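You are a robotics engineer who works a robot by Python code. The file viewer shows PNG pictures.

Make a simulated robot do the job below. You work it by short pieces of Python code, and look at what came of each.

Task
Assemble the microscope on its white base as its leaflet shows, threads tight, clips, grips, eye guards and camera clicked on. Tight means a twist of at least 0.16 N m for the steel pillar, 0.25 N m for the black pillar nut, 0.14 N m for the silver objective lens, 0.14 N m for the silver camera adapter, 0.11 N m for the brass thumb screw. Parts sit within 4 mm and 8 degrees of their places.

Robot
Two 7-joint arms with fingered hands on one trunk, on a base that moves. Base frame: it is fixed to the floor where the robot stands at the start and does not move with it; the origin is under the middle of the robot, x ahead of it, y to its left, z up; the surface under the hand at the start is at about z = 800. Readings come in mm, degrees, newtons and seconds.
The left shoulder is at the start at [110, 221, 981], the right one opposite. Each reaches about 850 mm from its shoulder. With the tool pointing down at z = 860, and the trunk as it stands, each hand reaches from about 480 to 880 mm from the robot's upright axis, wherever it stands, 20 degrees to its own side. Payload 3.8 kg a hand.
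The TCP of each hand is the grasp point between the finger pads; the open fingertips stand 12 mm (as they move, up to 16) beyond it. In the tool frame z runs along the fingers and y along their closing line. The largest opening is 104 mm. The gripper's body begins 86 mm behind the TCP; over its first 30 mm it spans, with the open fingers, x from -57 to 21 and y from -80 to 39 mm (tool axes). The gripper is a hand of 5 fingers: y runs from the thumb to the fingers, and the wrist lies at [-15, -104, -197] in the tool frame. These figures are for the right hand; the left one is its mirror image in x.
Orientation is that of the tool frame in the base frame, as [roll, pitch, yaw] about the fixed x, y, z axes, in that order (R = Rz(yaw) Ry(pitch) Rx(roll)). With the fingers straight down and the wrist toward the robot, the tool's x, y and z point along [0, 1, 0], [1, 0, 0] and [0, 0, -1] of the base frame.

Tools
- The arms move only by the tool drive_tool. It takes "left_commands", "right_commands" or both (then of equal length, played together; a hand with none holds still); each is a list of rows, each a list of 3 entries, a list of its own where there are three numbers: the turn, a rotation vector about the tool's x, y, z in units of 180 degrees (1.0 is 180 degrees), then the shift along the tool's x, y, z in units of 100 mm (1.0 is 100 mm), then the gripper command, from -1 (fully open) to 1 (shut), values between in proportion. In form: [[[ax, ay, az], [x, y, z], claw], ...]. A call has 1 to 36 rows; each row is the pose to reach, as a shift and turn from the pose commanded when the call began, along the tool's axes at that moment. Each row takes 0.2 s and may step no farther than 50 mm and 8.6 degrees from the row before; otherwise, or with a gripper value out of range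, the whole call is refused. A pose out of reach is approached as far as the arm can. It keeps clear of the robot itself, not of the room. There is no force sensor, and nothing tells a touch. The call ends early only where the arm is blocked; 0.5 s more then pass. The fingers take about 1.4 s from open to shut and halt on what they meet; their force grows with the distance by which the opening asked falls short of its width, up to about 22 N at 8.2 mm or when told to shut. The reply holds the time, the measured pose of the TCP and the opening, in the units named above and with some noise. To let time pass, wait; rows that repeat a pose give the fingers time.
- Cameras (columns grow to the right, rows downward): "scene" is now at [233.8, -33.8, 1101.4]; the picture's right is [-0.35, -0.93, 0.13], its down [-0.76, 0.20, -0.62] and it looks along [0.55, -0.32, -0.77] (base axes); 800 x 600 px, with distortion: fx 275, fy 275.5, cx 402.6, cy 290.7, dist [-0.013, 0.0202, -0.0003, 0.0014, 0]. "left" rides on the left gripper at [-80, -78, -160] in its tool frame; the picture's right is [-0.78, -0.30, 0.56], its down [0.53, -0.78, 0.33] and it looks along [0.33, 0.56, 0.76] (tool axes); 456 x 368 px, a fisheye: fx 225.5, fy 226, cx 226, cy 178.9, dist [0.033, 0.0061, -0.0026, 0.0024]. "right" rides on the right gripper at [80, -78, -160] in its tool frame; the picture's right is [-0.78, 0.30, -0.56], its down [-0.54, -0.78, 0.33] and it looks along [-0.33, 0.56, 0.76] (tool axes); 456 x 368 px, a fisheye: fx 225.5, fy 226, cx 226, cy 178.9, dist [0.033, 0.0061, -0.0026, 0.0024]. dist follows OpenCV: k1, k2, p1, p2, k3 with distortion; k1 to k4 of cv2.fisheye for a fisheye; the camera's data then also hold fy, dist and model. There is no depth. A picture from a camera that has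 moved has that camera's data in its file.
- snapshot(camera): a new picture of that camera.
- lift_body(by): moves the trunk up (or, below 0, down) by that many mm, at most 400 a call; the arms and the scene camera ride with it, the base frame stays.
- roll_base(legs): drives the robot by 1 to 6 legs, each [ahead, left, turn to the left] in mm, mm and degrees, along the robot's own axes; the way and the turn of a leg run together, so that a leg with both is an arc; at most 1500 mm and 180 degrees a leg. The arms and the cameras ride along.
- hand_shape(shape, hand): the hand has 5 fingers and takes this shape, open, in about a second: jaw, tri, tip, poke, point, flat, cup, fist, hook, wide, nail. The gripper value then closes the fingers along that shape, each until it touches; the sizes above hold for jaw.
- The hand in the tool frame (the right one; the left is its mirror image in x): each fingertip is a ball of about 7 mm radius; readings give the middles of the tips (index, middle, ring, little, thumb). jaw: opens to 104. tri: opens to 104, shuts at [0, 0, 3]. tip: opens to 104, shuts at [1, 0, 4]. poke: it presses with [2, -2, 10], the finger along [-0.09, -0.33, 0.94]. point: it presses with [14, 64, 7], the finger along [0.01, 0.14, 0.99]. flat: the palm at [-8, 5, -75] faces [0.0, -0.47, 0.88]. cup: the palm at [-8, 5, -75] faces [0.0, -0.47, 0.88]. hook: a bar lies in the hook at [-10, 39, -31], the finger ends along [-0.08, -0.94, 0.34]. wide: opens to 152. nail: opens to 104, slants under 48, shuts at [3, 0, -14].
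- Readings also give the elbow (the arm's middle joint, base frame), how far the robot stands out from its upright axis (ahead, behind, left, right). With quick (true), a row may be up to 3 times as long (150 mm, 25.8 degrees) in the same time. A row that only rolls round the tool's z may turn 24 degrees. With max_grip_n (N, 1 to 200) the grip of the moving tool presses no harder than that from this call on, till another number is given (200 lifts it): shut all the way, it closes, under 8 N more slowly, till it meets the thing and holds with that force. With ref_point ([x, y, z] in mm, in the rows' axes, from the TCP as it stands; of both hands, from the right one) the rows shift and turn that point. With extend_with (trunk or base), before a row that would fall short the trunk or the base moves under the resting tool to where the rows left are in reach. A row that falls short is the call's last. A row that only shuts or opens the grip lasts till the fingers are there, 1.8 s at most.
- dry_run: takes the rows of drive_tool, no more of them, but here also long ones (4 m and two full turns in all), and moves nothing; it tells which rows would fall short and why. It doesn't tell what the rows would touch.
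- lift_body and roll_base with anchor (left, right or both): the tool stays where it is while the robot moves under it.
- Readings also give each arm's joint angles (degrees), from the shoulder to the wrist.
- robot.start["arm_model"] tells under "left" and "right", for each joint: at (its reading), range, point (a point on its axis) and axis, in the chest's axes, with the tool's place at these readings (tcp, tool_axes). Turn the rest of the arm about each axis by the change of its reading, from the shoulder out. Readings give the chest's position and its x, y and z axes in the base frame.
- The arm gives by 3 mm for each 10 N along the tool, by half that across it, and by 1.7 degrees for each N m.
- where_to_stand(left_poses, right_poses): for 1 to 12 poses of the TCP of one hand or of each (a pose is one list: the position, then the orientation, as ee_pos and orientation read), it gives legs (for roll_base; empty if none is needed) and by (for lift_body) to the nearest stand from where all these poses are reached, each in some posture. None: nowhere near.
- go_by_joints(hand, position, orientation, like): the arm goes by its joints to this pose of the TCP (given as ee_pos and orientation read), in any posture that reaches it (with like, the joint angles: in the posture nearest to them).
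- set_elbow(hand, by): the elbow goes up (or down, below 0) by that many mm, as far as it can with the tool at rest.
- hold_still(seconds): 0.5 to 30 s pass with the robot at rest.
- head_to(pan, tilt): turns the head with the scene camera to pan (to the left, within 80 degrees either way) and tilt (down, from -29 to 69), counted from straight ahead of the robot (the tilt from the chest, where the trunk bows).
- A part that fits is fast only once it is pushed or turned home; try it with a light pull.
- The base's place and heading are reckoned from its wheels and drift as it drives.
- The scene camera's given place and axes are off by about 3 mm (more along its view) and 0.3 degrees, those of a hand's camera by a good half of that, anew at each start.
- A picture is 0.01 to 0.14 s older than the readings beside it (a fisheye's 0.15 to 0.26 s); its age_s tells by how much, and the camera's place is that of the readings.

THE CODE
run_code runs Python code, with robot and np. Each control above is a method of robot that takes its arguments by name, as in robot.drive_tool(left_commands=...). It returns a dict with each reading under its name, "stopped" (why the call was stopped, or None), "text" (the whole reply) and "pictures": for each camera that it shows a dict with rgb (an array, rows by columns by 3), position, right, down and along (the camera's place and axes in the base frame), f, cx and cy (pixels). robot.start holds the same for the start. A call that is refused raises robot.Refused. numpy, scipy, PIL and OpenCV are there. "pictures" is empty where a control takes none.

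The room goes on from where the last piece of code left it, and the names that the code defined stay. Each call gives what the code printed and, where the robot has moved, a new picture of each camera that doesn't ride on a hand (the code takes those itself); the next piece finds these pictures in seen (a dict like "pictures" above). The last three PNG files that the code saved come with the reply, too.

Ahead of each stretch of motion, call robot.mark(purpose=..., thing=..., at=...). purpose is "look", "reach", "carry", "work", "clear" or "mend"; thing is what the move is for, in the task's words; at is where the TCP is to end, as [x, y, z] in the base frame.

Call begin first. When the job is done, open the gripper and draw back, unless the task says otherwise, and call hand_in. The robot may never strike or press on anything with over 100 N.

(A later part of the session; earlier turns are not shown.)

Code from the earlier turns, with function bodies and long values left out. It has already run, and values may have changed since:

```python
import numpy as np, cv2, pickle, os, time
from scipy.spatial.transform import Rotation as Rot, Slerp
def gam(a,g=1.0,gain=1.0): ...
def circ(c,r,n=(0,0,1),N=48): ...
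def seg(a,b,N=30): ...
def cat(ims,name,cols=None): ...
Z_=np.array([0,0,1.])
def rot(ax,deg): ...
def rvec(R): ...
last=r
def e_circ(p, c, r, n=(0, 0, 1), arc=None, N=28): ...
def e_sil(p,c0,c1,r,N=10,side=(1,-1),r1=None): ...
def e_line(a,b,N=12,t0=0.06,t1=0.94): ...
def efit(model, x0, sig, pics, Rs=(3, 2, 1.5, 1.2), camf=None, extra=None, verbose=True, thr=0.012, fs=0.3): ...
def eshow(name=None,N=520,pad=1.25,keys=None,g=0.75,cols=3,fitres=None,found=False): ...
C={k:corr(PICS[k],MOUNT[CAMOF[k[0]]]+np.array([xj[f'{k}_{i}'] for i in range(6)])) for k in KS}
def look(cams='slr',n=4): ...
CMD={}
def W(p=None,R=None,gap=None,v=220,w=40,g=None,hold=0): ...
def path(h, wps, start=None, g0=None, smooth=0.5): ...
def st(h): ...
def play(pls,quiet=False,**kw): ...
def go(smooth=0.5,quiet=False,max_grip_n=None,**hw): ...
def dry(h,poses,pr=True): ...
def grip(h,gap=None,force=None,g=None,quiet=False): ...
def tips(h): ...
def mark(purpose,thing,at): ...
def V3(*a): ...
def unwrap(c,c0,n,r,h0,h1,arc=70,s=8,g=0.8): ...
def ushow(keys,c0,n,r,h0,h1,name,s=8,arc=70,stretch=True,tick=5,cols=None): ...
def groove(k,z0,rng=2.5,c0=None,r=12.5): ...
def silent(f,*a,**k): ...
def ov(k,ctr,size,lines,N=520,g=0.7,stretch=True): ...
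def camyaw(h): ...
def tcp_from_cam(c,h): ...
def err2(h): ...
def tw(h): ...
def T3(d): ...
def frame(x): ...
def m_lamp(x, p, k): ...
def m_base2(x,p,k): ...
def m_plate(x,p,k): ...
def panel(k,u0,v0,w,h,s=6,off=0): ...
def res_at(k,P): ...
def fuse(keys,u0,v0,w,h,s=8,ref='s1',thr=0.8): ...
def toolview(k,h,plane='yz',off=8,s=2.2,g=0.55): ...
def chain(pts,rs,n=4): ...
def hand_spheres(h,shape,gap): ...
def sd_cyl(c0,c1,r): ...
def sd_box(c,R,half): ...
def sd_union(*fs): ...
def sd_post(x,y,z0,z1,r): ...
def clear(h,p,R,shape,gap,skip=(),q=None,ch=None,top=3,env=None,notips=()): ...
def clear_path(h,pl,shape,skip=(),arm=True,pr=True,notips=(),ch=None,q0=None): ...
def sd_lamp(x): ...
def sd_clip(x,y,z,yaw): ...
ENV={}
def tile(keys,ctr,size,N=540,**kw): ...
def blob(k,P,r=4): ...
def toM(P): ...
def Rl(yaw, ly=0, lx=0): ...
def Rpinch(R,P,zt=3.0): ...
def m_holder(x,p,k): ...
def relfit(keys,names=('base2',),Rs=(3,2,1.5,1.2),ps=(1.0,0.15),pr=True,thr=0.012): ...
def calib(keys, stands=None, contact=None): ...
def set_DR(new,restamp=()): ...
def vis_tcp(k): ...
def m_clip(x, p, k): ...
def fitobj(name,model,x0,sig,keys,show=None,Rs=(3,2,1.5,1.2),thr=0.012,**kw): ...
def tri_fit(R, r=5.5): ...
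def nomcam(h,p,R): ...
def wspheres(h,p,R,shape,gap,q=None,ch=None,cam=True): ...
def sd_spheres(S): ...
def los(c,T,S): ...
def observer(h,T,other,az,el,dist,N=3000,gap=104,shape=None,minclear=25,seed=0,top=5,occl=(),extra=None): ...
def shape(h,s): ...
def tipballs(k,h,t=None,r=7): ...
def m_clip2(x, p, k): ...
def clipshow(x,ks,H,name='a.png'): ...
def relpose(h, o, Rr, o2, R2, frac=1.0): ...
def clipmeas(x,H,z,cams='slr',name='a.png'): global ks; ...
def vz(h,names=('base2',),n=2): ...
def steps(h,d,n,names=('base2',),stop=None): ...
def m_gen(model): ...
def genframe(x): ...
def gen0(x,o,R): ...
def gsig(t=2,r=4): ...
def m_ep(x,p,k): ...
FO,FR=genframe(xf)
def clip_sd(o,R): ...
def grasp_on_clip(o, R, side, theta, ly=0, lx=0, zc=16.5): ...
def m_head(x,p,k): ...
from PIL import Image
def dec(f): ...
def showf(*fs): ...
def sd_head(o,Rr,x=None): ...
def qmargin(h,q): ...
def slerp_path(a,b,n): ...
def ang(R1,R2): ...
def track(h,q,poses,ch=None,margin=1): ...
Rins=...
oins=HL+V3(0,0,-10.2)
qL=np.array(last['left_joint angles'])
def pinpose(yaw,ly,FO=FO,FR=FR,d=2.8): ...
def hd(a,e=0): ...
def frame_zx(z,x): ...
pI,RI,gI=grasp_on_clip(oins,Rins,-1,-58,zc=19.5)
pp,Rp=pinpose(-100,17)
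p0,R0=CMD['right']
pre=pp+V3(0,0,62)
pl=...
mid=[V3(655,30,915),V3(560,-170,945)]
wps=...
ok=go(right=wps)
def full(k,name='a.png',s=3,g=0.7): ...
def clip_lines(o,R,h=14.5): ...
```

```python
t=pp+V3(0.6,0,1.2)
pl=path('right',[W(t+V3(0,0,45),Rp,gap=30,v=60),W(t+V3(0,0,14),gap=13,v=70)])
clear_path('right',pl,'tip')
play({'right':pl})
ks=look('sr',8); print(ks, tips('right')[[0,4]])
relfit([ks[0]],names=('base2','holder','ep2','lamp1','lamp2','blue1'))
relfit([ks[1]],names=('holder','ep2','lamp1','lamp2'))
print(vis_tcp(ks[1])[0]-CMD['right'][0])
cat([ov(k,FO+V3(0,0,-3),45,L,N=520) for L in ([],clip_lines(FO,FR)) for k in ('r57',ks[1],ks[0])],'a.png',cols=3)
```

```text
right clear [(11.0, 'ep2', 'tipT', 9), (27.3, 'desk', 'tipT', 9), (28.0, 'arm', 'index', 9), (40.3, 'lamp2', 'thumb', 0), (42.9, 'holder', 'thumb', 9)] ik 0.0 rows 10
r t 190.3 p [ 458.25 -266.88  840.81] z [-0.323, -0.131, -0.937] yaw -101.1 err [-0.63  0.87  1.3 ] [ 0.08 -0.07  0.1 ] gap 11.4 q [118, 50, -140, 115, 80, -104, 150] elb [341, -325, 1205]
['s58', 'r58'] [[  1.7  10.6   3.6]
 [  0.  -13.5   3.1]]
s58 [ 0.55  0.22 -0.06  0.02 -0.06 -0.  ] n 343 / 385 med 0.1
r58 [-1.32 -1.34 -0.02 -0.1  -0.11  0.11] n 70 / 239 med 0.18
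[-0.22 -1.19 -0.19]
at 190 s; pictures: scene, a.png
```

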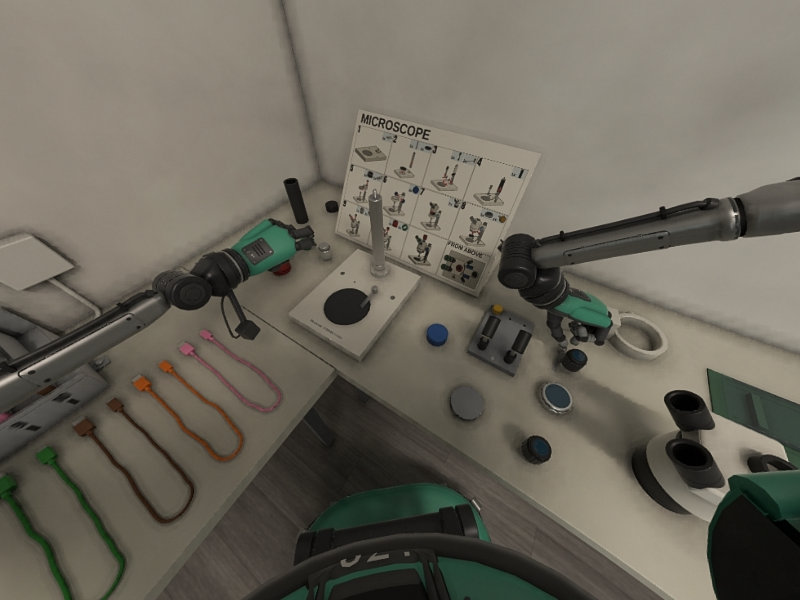

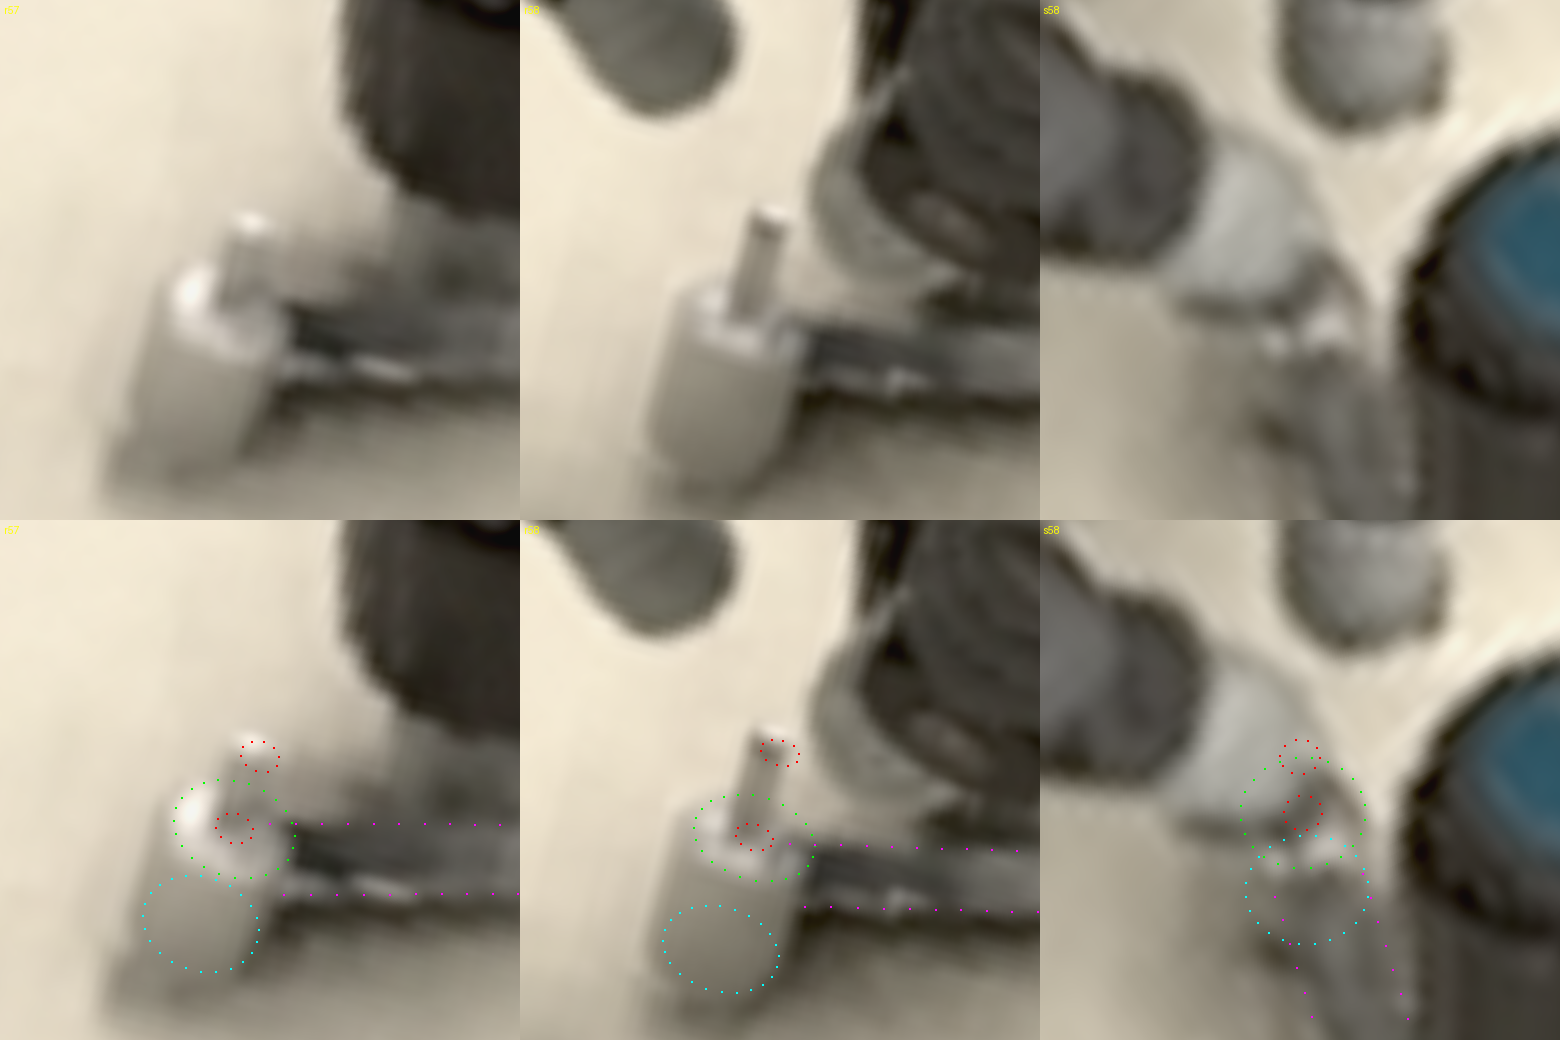

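```python
def m_clip3(x,p,k):
    o,Rr=frame(x); n=Rr[:,2]; F=lambda u,v,w=0:o+Rr@V3(u,v,w+x['pl'])
    on=lambda s,d=1:x.get(s+k,x.get(s+k[0],x.get(s,d)))
    w=x['w']/2;L=x['L'];E=[]
    if on('leaf'):
        t0,t1=on('t0',0.1),on('t1',0.94)
        for s in on('sides',(1,-1)): E.append(e_line(F(9,s*w,x['z0']),F(L,s*w,x['z1']),14,t0=t0,t1=t1))
        if on('end'): E.append(e_line(F(L,-w,x['z1']),F(L,w,x['z1']),4,0.2,0.8))
    if on('pin',0):
        a,b=on('pinr_',(1.5,8)); E.append(e_sil(p,o+n*a,o+n*b,x['pr'],N=6))
    if on('hsil',0):
        a,b=on('hr_',(1,x['h']-1)); E.append(e_sil(p,F(0,0,a),F(0,0,b),x['r'],N=6,side=on('hside',(1,-1))))
    if on('htop',0): E.append(e_circ(p,F(0,0,x['h']),x['r'],n,arc=on('harc','far'),N=16))
    if on('hbot',0): E.append(e_circ(p,F(0,0,0),x['r'],n,arc=on('barc','near'),N=16))
    return E
g_clip3=m_gen(m_clip3)
XC3=dict(L=52.2,w=8.05,z0=4.5,z1=3.7,h=14.5,r=5.6,pl=10.2,pr=1.72)
x=gen0(dict(XC3,pinr=1,hsilr=1,hsils57=0,hbots57=1,barcs57='near',endr58=0,t1r58=0.45),FO,FR)
x=efit(g_clip3,x,dict(gsig(1.5,4),r=0.5),{k:C[k] for k in ('r57','r58','s57')},Rs=(2,1.5,1.2,1),thr=0.008)
FO2,FR2=genframe(x); print(FO2,FR2[:,2],FR2[:,0])
eshow('a.png',N=520)
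k='r58'
tb=tipballs(k,'right')
cat([ov(k,FO+V3(0,0,5),60,clip_lines(FO2,FR2)+list(tb),N=700),ov('s58',FO+V3(0,0,5),60,clip_lines(FO2,FR2),N=700)],'b.png')
showf(tipballs)
```

```text
r=6.16±0.07 dx=0.54±0.27 dy=-1.01±0.16 dz=0.13±0.24 a=0.45±0.50 b=0.47±0.88 c=-1.45±0.54
   {'r57': (54, 56, 0.25), 'r58': (51, 52, 0.1), 's57': (36, 40, 0.25)}
[ 458.11 -268.8   823.6 ] [ 0.05 -0.21 -0.98] [-0.6   0.78 -0.2 ]
tipballs (k, h, t=None, r=7) :: if_false(CAMOF[k[0]]==h)>56; >76; @56; @76; p=meas(h)#0; R=#1; if_not_none(t)>120; >122; @120; @122; @138; b=next(t); app circ((p+(R@b)),r,n=((p+(R@b))-C[k]['position']),N=24); >138; @216; t; return []; vis_tcp(k); b=tips(h)[[]+(0, 1, 4)]
at 190 s; pictures: a.png, b.png
```

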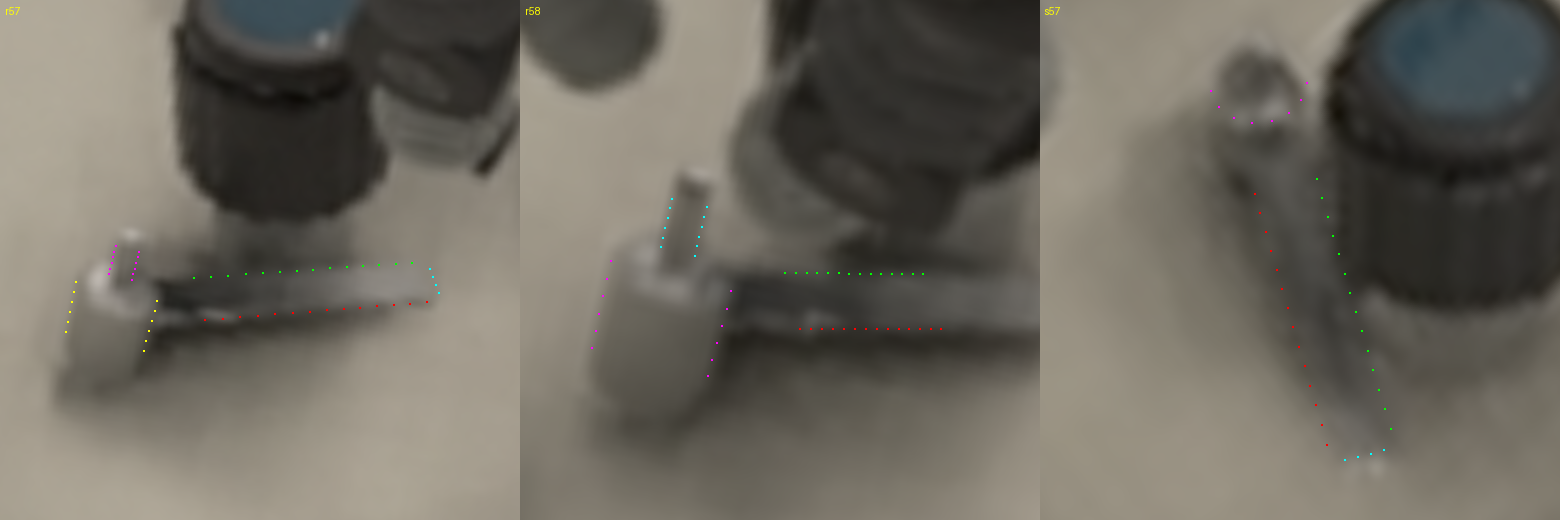

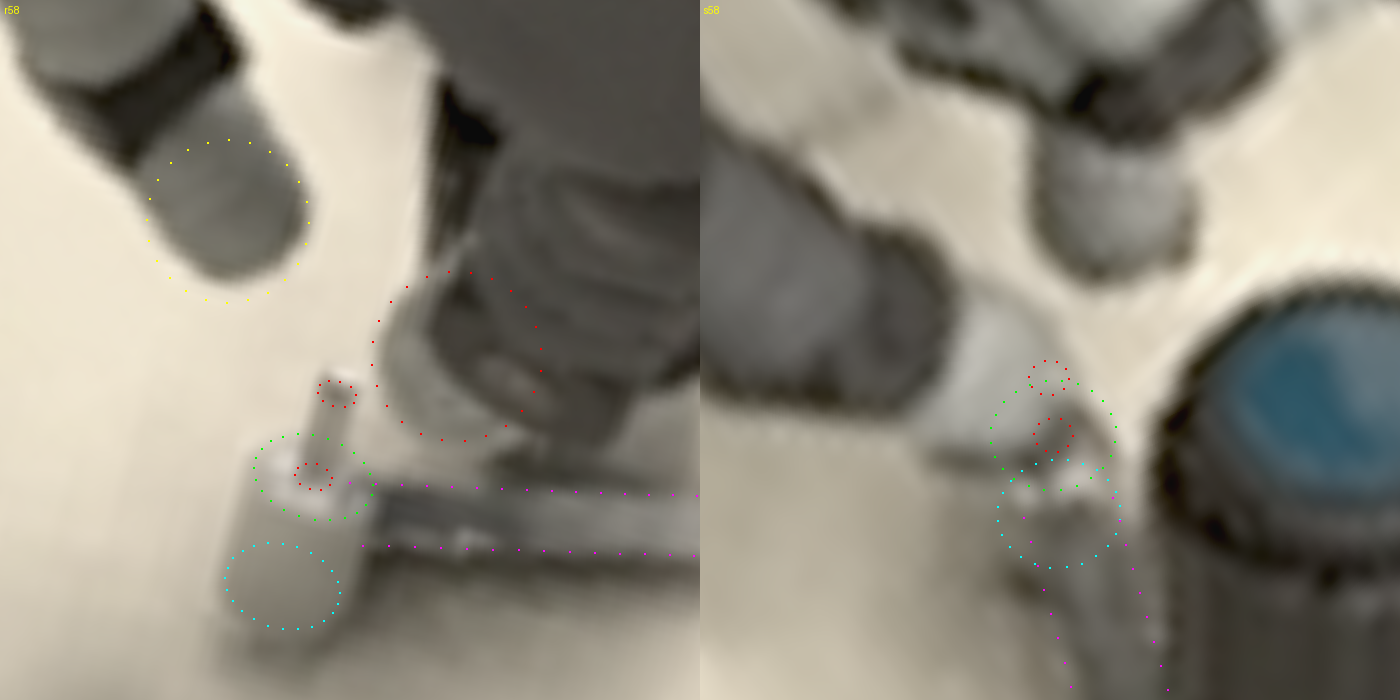

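```python
XC3['r']=6.0
PCt=V3(0.7,-0.7,3.5)
PC=FO2+FR2[:,2]*2.4
off=vis_tcp('r58')[0]-CMD['right'][0]
t=PC-Rp@PCt-off
print(t,t-CMD['right'][0])
go(right=[W(t-FR2[:,2]*8,v=30),W(t,v=20)],smooth=0.3)
ks=look('sr',8); k=ks[1]
relfit([ks[0]],names=('base2','holder','ep2','lamp1','lamp2','blue1'))
relfit([k],names=('holder','ep2','lamp1','lamp2'))
pv,Rv=vis_tcp(k); print(pv-CMD['right'][0],'pin in tool',Rv.T@(PC-pv), tips('right')[[0,4]])
cat([ov(k,FO+V3(0,0,-2),50,[],N=520),ov(k,FO+V3(0,0,-2),50,clip_lines(FO2,FR2)+list(tipballs(k,'right')),N=520),ov(ks[0],FO+V3(0,0,-2),50,clip_lines(FO2,FR2),N=520)],'a.png')
```

```text
[ 458.81 -268.16  825.07] [ -0.07  -0.4  -14.44]
r t 191.7 p [ 459.05 -268.58  824.41] z [-0.323, -0.132, -0.937] yaw -101.2 err [ 0.24 -0.42 -0.66] [-0.01 -0.04  0.03] gap 12.1 q [113, 51, -137, 113, 78, -104, 150] elb [341, -326, 1189]
s59 [ 0.88  0.49 -0.34  0.04 -0.08  0.01] n 336 / 385 med 0.1
r59 [-1.12 -1.17  1.08 -0.1  -0.08 -0.03] n 53 / 239 med 0.18
[ 0.23 -1.28 -0.09] pin in tool [ 0.29 -0.72  3.73] [[  1.5  13.9   4. ]
 [  0.2 -14.7   3.4]]
at 192 s; pictures: scene, a.png
```

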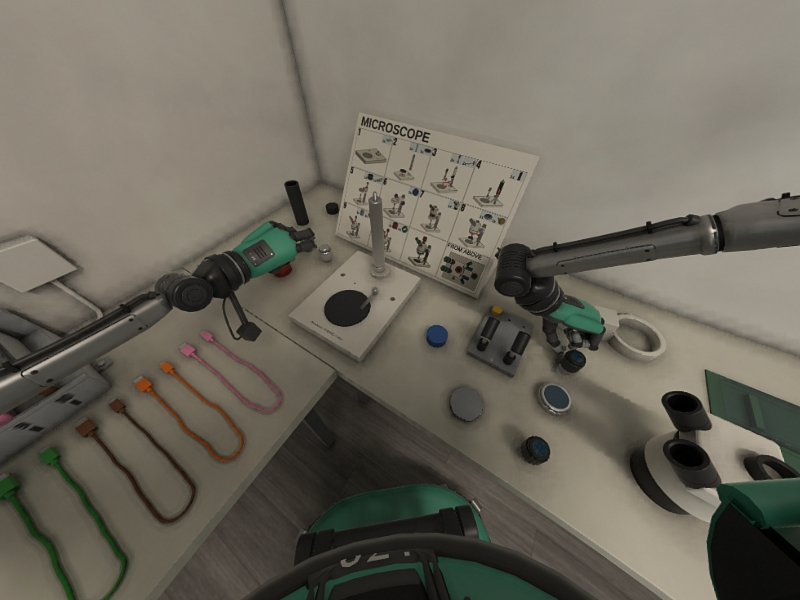

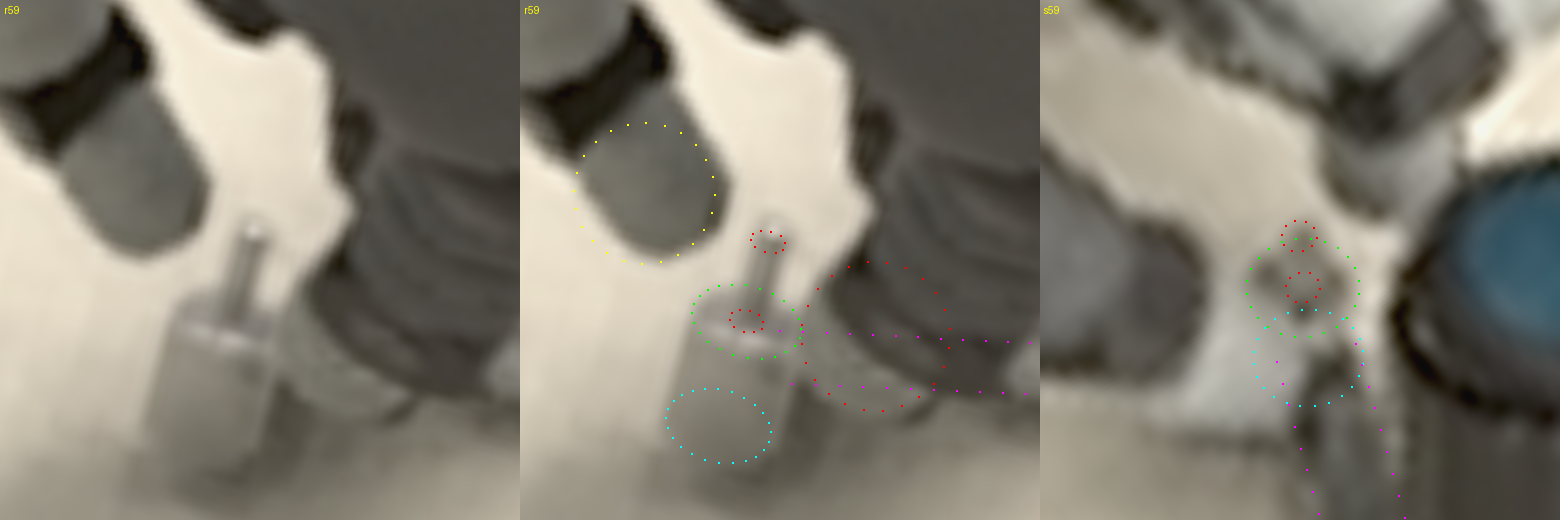

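```python
ks2=look('s',16); k2=ks2[0]
relfit([k2],names=('base2','holder','ep2','lamp1','lamp2','blue1'))
def balls(k,p,R,t,r=7): return [circ(p+R@b,r,n=p+R@b-C[k]['position'],N=28) for b in t]
tt=np.array([[1.3,12.8,3.8],[0.1,-13.9,3.1]])
cat([ov(k2,FO+V3(0,0,-2),60,[],N=760),ov(k2,FO+V3(0,0,-2),60,clip_lines(FO2,FR2)[:2]+balls(k2,pv,Rv,tt)+[seg(pv+Rv@tt[0],pv+Rv@tt[1],30),PC[None]],N=760)],'a.png')
```

```text
s60 [ 0.85  0.48 -0.34  0.04 -0.08  0.01] n 336 / 385 med 0.1
at 192 s; pictures: a.png
```

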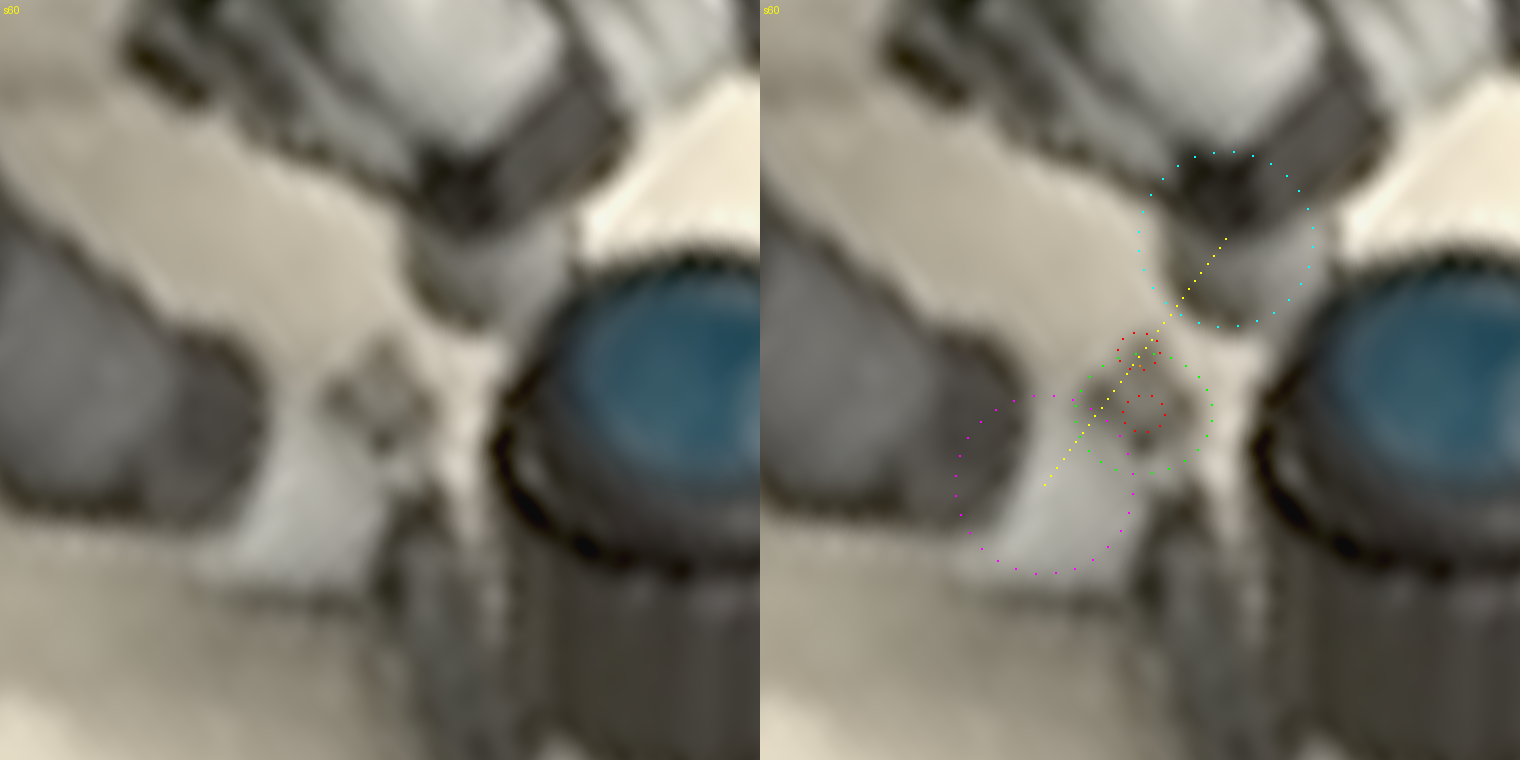

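```python
grip('right',force=5)
print(tips('right')[[0,4]])
ks=look('sr',6); k=ks[1]
relfit([k],names=('holder','ep2','lamp1','lamp2'))
cat([ov(k,FO+V3(0,0,-2),70,[],N=520),ov(k,FO+V3(0,0,-2),70,clip_lines(FO2,FR2)+list(tipballs(k,'right')),N=520),ov(ks[0],FO+V3(0,0,-2),70,clip_lines(FO2,FR2),N=520)],'a.png')
```

```text
r t 193.0 p [ 458.85 -268.58  824.41] z [-0.323, -0.131, -0.937] yaw -101.1 err [ 0.04 -0.42 -0.66] [ 0.08 -0.07  0.1 ] gap 0.2 q [113, 51, -137, 113, 78, -104, 150] elb [346, -324, 1189]
[[ 0.3  8.6  4.5]
 [-0.7 -6.9  2.9]]
r61 [-1.49 -1.24  1.07 -0.11 -0.13 -0.05] n 56 / 239 med 0.16
at 193 s; pictures: scene, a.png
```

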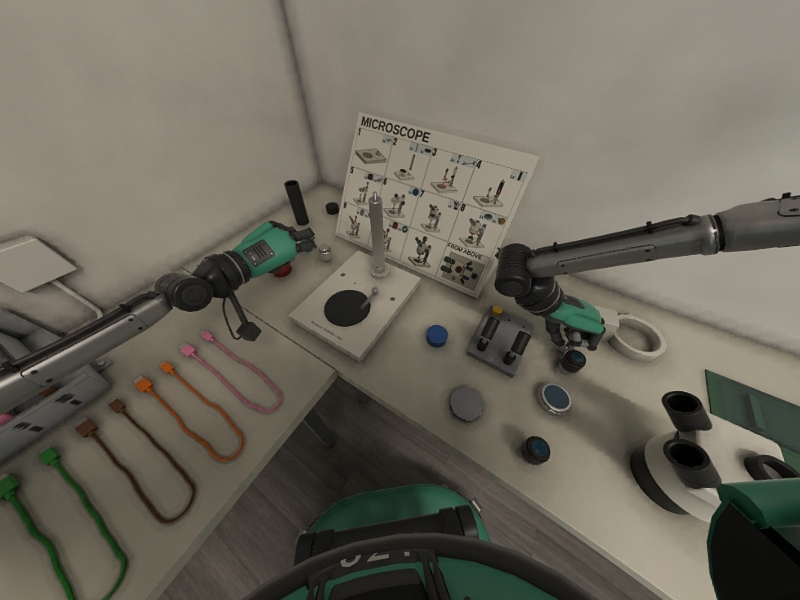

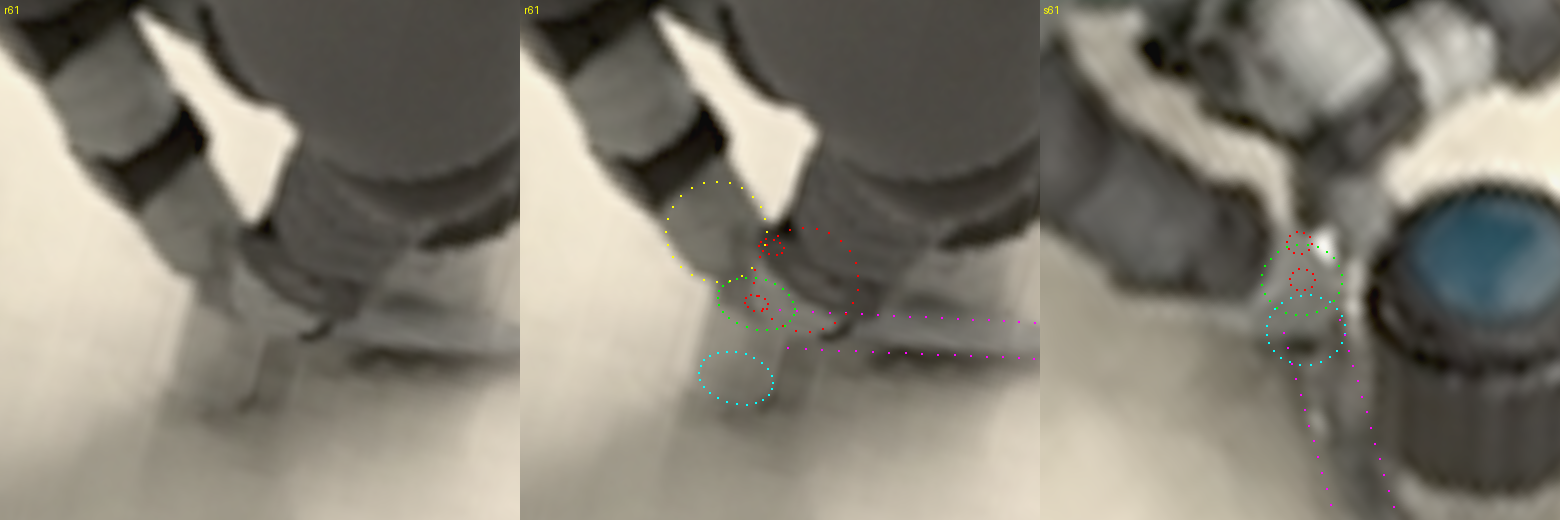

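```python
p,R=CMD['right']
go(right=[W(p+V3(1.5,0,20),v=25)],smooth=0.4)
print(tips('right')[[0,4]])
ks=look('sr',8); k=ks[1]
relfit([ks[0]],names=('base2','holder','ep2','lamp1','lamp2','blue1'))
relfit([k],names=('holder','ep2','lamp1','lamp2'))
o=FO2+V3(1.5,0,20)
cat([ov(k,o+V3(-6,8,-8),90,[],N=520),ov(k,o+V3(-6,8,-8),90,clip_lines(o,FR2),N=520),ov(ks[0],o+V3(-6,8,-8),90,clip_lines(o,FR2),N=520)],'a.png')
```

```text
r t 194.7 p [ 460.25 -268.18  844.11] z [-0.323, -0.131, -0.937] yaw -101.1 err [-0.06 -0.02 -0.96] [ 0.08 -0.07  0.1 ] gap 0.2 q [115, 52, -136, 114, 78, -107, 149] elb [333, -331, 1194]
[[ 3.1  7.9  3.6]
 [-0.7 -6.9  2.9]]
s62 [ 0.52  0.37 -0.22  0.02 -0.05 -0.01] n 341 / 385 med 0.12
r62 [-0.91 -1.31  1.52  0.03 -0.13 -0.02] n 61 / 239 med 0.19
at 195 s; pictures: scene, a.png
```

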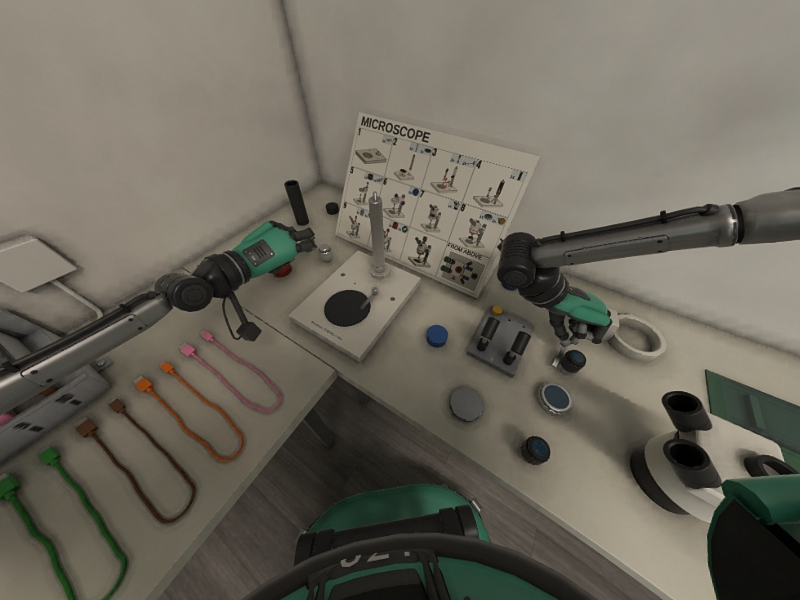

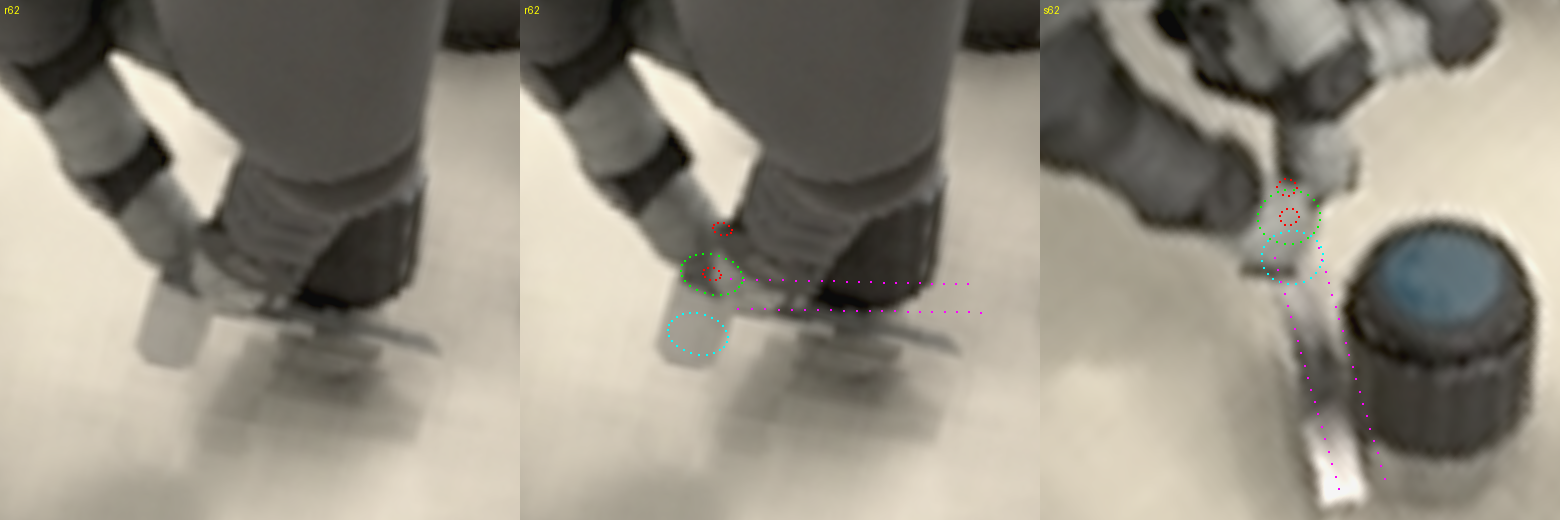

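```python
pv,Rv=vis_tcp('r62')
piv=pv+Rv@PCt
ims=[]
for a in (0,-12,-24):
    Q=rot(Rv[:,1],a); o2=piv+Q@(o-piv); R2=Q@FR2
    ims+= [ov(k,o+V3(-6,8,-8),90,clip_lines(o2,R2),N=400) for k in ('r62','s62')]
cat([ims[i] for i in (0,2,4,1,3,5)],'a.png',cols=3)
cat([ov(k,o+V3(-10,14,-12),75,[],N=760) for k in ('r62','s62')],'b.png')
```

```text
at 195 s; pictures: a.png, b.png
```

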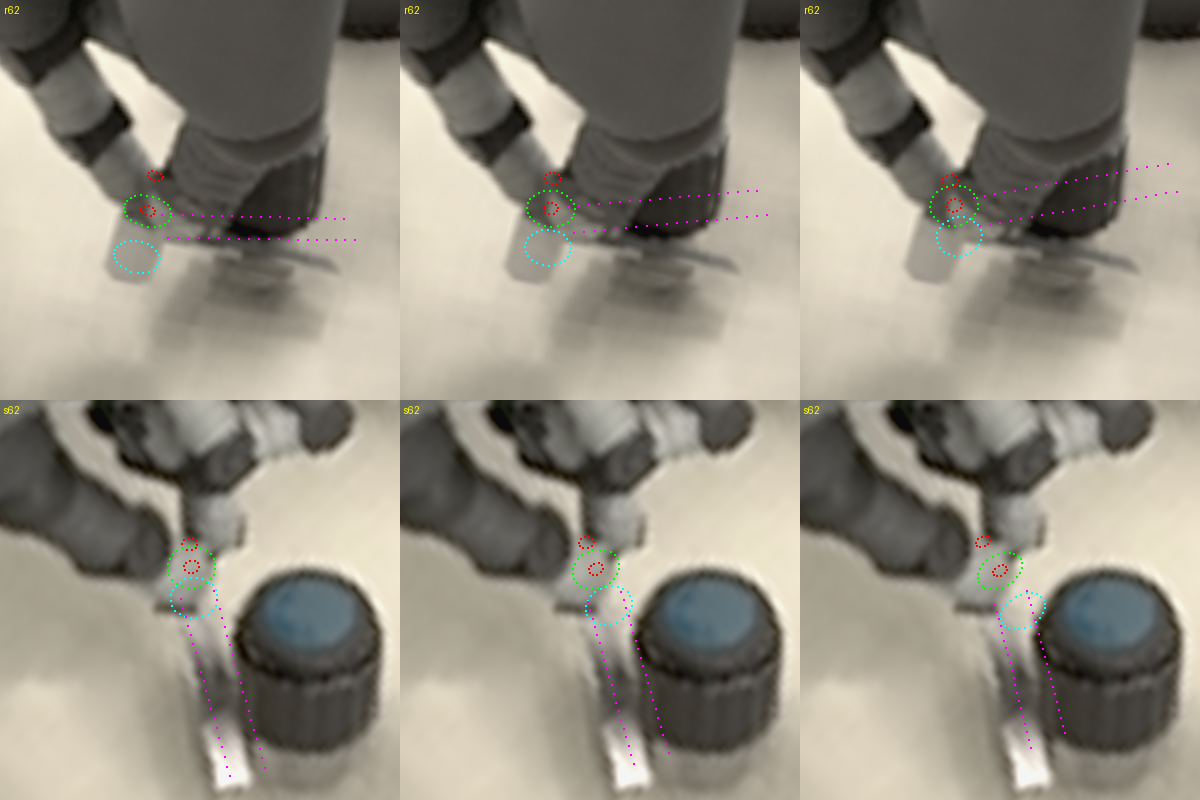

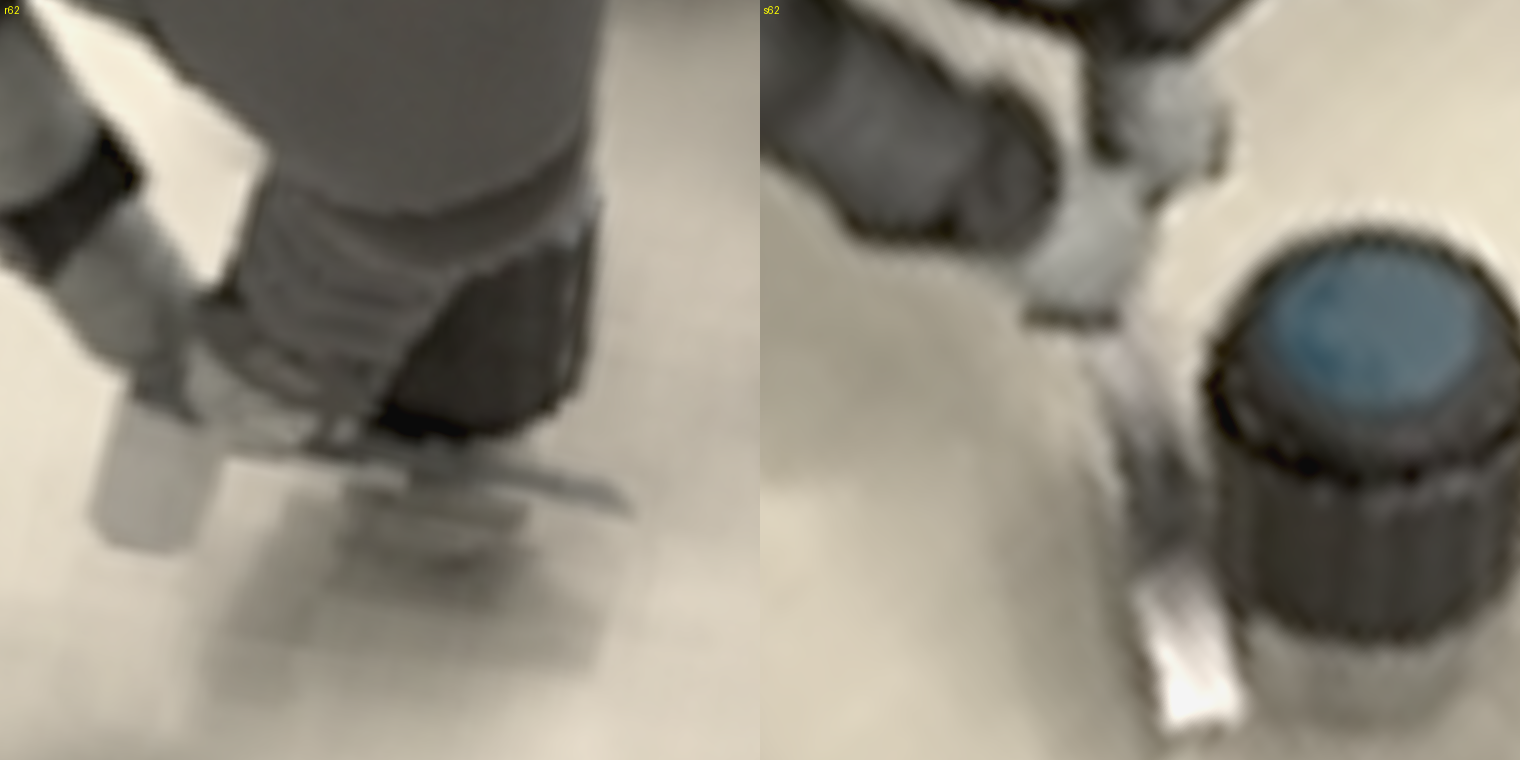

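```python
Q=rot(Rv[:,1],17); o2=piv+Q@(o-piv); R2=Q@FR2
x=gen0(dict(XC3,hsilr=1,htopr=1,harcr='far',hr_r=(5,13),endr=0,t0r=0.65,t0s=0.25,sidesr=(1,-1)),o2,R2)
x=efit(g_clip3,x,gsig(1.5,6),{k:C[k] for k in ('r62','s62')},Rs=(3,2,1.2,1),thr=0.008)
o3,R3=genframe(x)
print('in tool',Rv.T@(o3-pv),'axis',Rv.T@R3[:,2],'leaf',Rv.T@R3[:,0])
cat([ov(k,o+V3(-10,14,-12),75,clip_lines(o3,R3),N=700) for k in ('r62','s62')],'b.png')
CIN=(Rv.T@(o3-pv),Rv.T@R3)
```

```text
dx=-3.24±0.39 dy=0.66±0.44 dz=1.28±0.49 a=2.20±0.85 b=-5.12±0.82 c=1.66±0.74
   {'r62': (44, 48, 0.15), 's62': (31, 32, 0.14)}
in tool [-5.46  0.53 -0.47] axis [ 0.69 -0.05  0.72] leaf [-0.55 -0.68  0.48]
at 195 s; pictures: b.png
```

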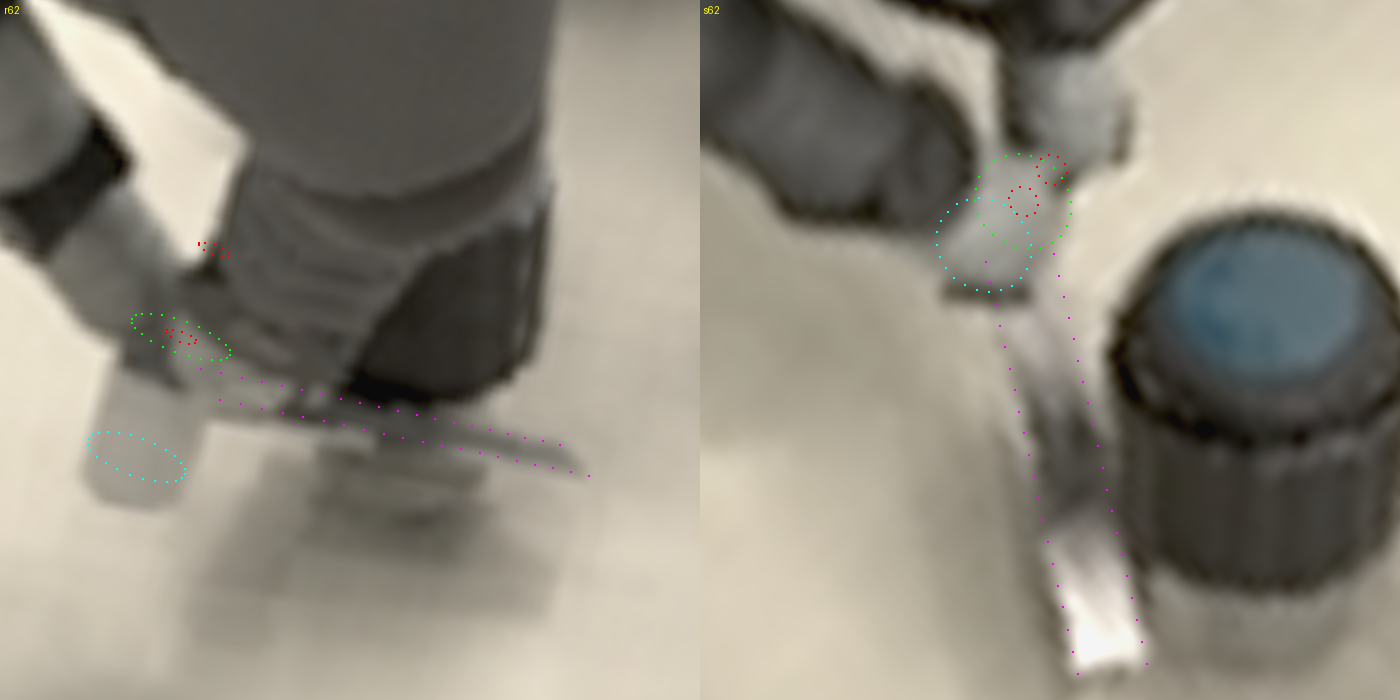

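```python
ks=look('sr',16); k=ks[1]; k2=ks[0]
relfit([k2],names=('base2','holder','ep2','lamp1','lamp2','blue1'))
relfit([k],names=('holder','ep2','lamp1','lamp2'))
pv,Rv=vis_tcp(k)
best=[]
for a in (8,14,20,26):
    Q=rot(Rv[:,1],a); piv=pv+Rv@PCt; o2=piv+Q@(o-piv); R2=Q@FR2
    x=gen0(dict(XC3,hsilr=1,htopr=1,harcr='far',hr_r=(5,13),endr=1,t0r=0.75,t0s=0.25,sidesr=(1,-1)),o2,R2)
    x=silent(efit,g_clip3,x,gsig(1.0,6),{kk:C[kk] for kk in ks},Rs=(2,1.5,1.2,1),thr=0.008)
    o3,R3=genframe(x); best.append((o3,R3))
    print(a,'in tool',Rv.T@(o3-pv),'axis',Rv.T@R3[:,2],'leaf',Rv.T@R3[:,0])
cat([ov(k,o+V3(-2,4,-10),50,L,N=390) for L in [[]]+[clip_lines(*b) for b in best[:3]]]+[ov(k2,o+V3(-10,14,-12),75,L,N=390) for L in [[]]+[clip_lines(*b) for b in best[:3]]],'b.png',cols=4)
```

```text
s63 [ 0.56  0.37 -0.21  0.02 -0.06 -0.01] n 343 / 385 med 0.11
r63 [-0.72 -0.87  1.67  0.04 -0.18 -0.1 ] n 61 / 239 med 0.27
8 in tool [-2.63  0.38 -1.22] axis [0.49 0.01 0.87] leaf [-0.6  -0.72  0.35]
14 in tool [-3.59  0.74  0.33] axis [ 0.66 -0.07  0.75] leaf [-0.58 -0.68  0.45]
20 in tool [-4.82  0.29  1.84] axis [ 0.7  -0.03  0.71] leaf [-0.54 -0.68  0.5 ]
26 in tool [-4.64  2.82  1.86] axis [ 0.85 -0.13  0.52] leaf [-0.48 -0.61  0.63]
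at 195 s; pictures: b.png
```

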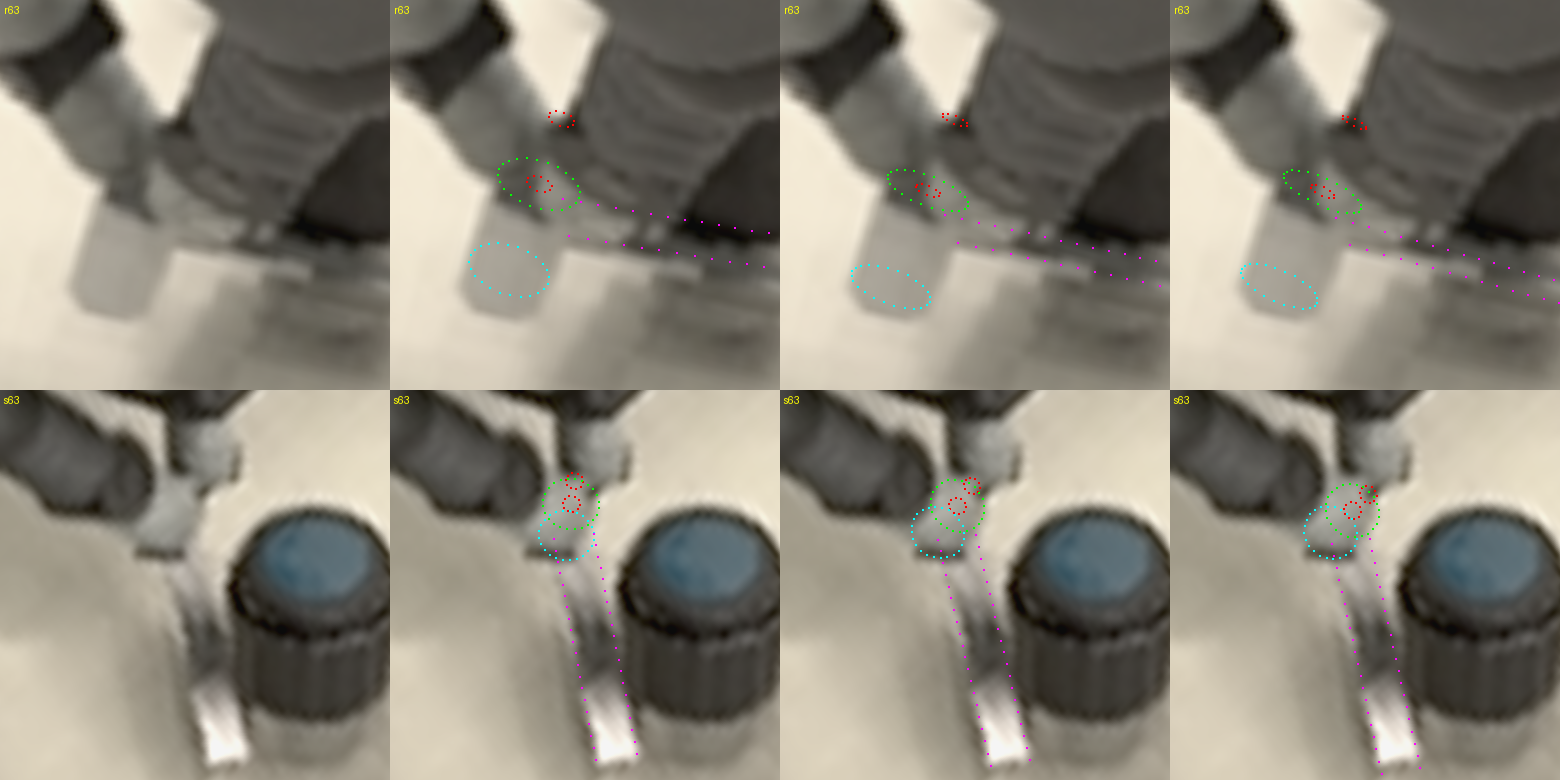

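```python
o3,R3=best[2]; o3=o3+R3[:,2]*1.5
CIN=(Rv.T@(o3-pv),Rv.T@R3)
com=CIN[0]+CIN[1]@V3(4.4,0,17)-PCt
def tq(R): return float(np.cross(R@com,-Z_)@R[:,1])
print('now',tq(Rv),np.linalg.norm(com))
qp=np.array(last['right_joint angles']); pR0,RR0=CMD['right']
out=[]
rng=np.random.default_rng(1)
Lrel={th:(lambda t:(Rins.T@(t[0]-oins),Rins.T@t[1]))(grasp_on_clip(oins,Rins,-1,th,zc=19.8)) for th in (-55,-70)}
for i in range(30000):
    RR=Rot.from_rotvec(rng.normal(size=3)*0.9).as_matrix()@RR0
    if ang(RR,RR0)>150: continue
    Rh=RR@CIN[1]
    th=(-55,-70)[i%2]
    RL=Rh@Lrel[th][1]
    c=ang(RR,RR0)+ang(RL,CMD['left'][1])+ang(RL,RI)+3*abs(tq(RR))
    oh=V3(rng.uniform(540,680),rng.uniform(-60,180),rng.uniform(880,1000))
    out.append((c+0.15*(oh[2]-880),oh,Rh,RR,RL,th))
out.sort(key=lambda t:t[0]); res=[]
for c,oh,Rh,RR,RL,th in out[:2500]:
    pR=oh-RR@CIN[0]; pL=oh+Rh@Lrel[th][0]
    c1=clear('right',pR,RR,'tip',4,top=1)[0]; c2=clear('left',pL,RL,'tri',20,top=1)[0]
    if min(c1[0],c2[0])<22: continue
    q2,e2=track('left',qL,slerp_path(CMD['left'],(pL,RL),3),margin=4)
    if e2>3: continue
    q1,e1=track('right',qp,slerp_path((pR0,RR0),(pR,RR),5),margin=4)
    if e1>3: continue
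    env=dict(ENV,other=sd_spheres(wspheres('right',pR,RR,'tip',4,q=q1)))
    c1=clear('right',pR,RR,'tip',4,q=q1,top=1)[0];c2=clear('left',pL,RL,'tri',20,q=q2,top=2,env=env)
    if c1[0]<20 or c2[0][0]<0 or c2[1][0]<20: continue
    res.append((oh,Rh,RR,RL,th))
    print(len(res)-1,round(c),th,'angR',round(ang(RR,RR0)),'tq',round(tq(RR),1),oh.round(),'up',Rh[:,2].round(2),'leaf',Rh[:,0].round(2),'Ry',RR[:,1].round(2),q1.round(),q2.round(),c1,c2)
    if len(res)>=12: break
```

```text
now -0.9141819300431995 14.847183797788645
0 344 -55 angR 113 tq -14.1 [664. 123. 891.] up [0.43 0.79 0.45] leaf [-0.64  0.61 -0.47] Ry [ 0.89 -0.38 -0.25] [ 69.  45. -93. 113.  -4. -32. 168.] [ 33.  36. -24.  98.  81. -65.  44.] (26.1, 'clipR', 'little') [(4.6, 'other', 'tipI'), (46.0, 'base', 'little')]
at 195 s; pictures: none, as the robot has not moved
```

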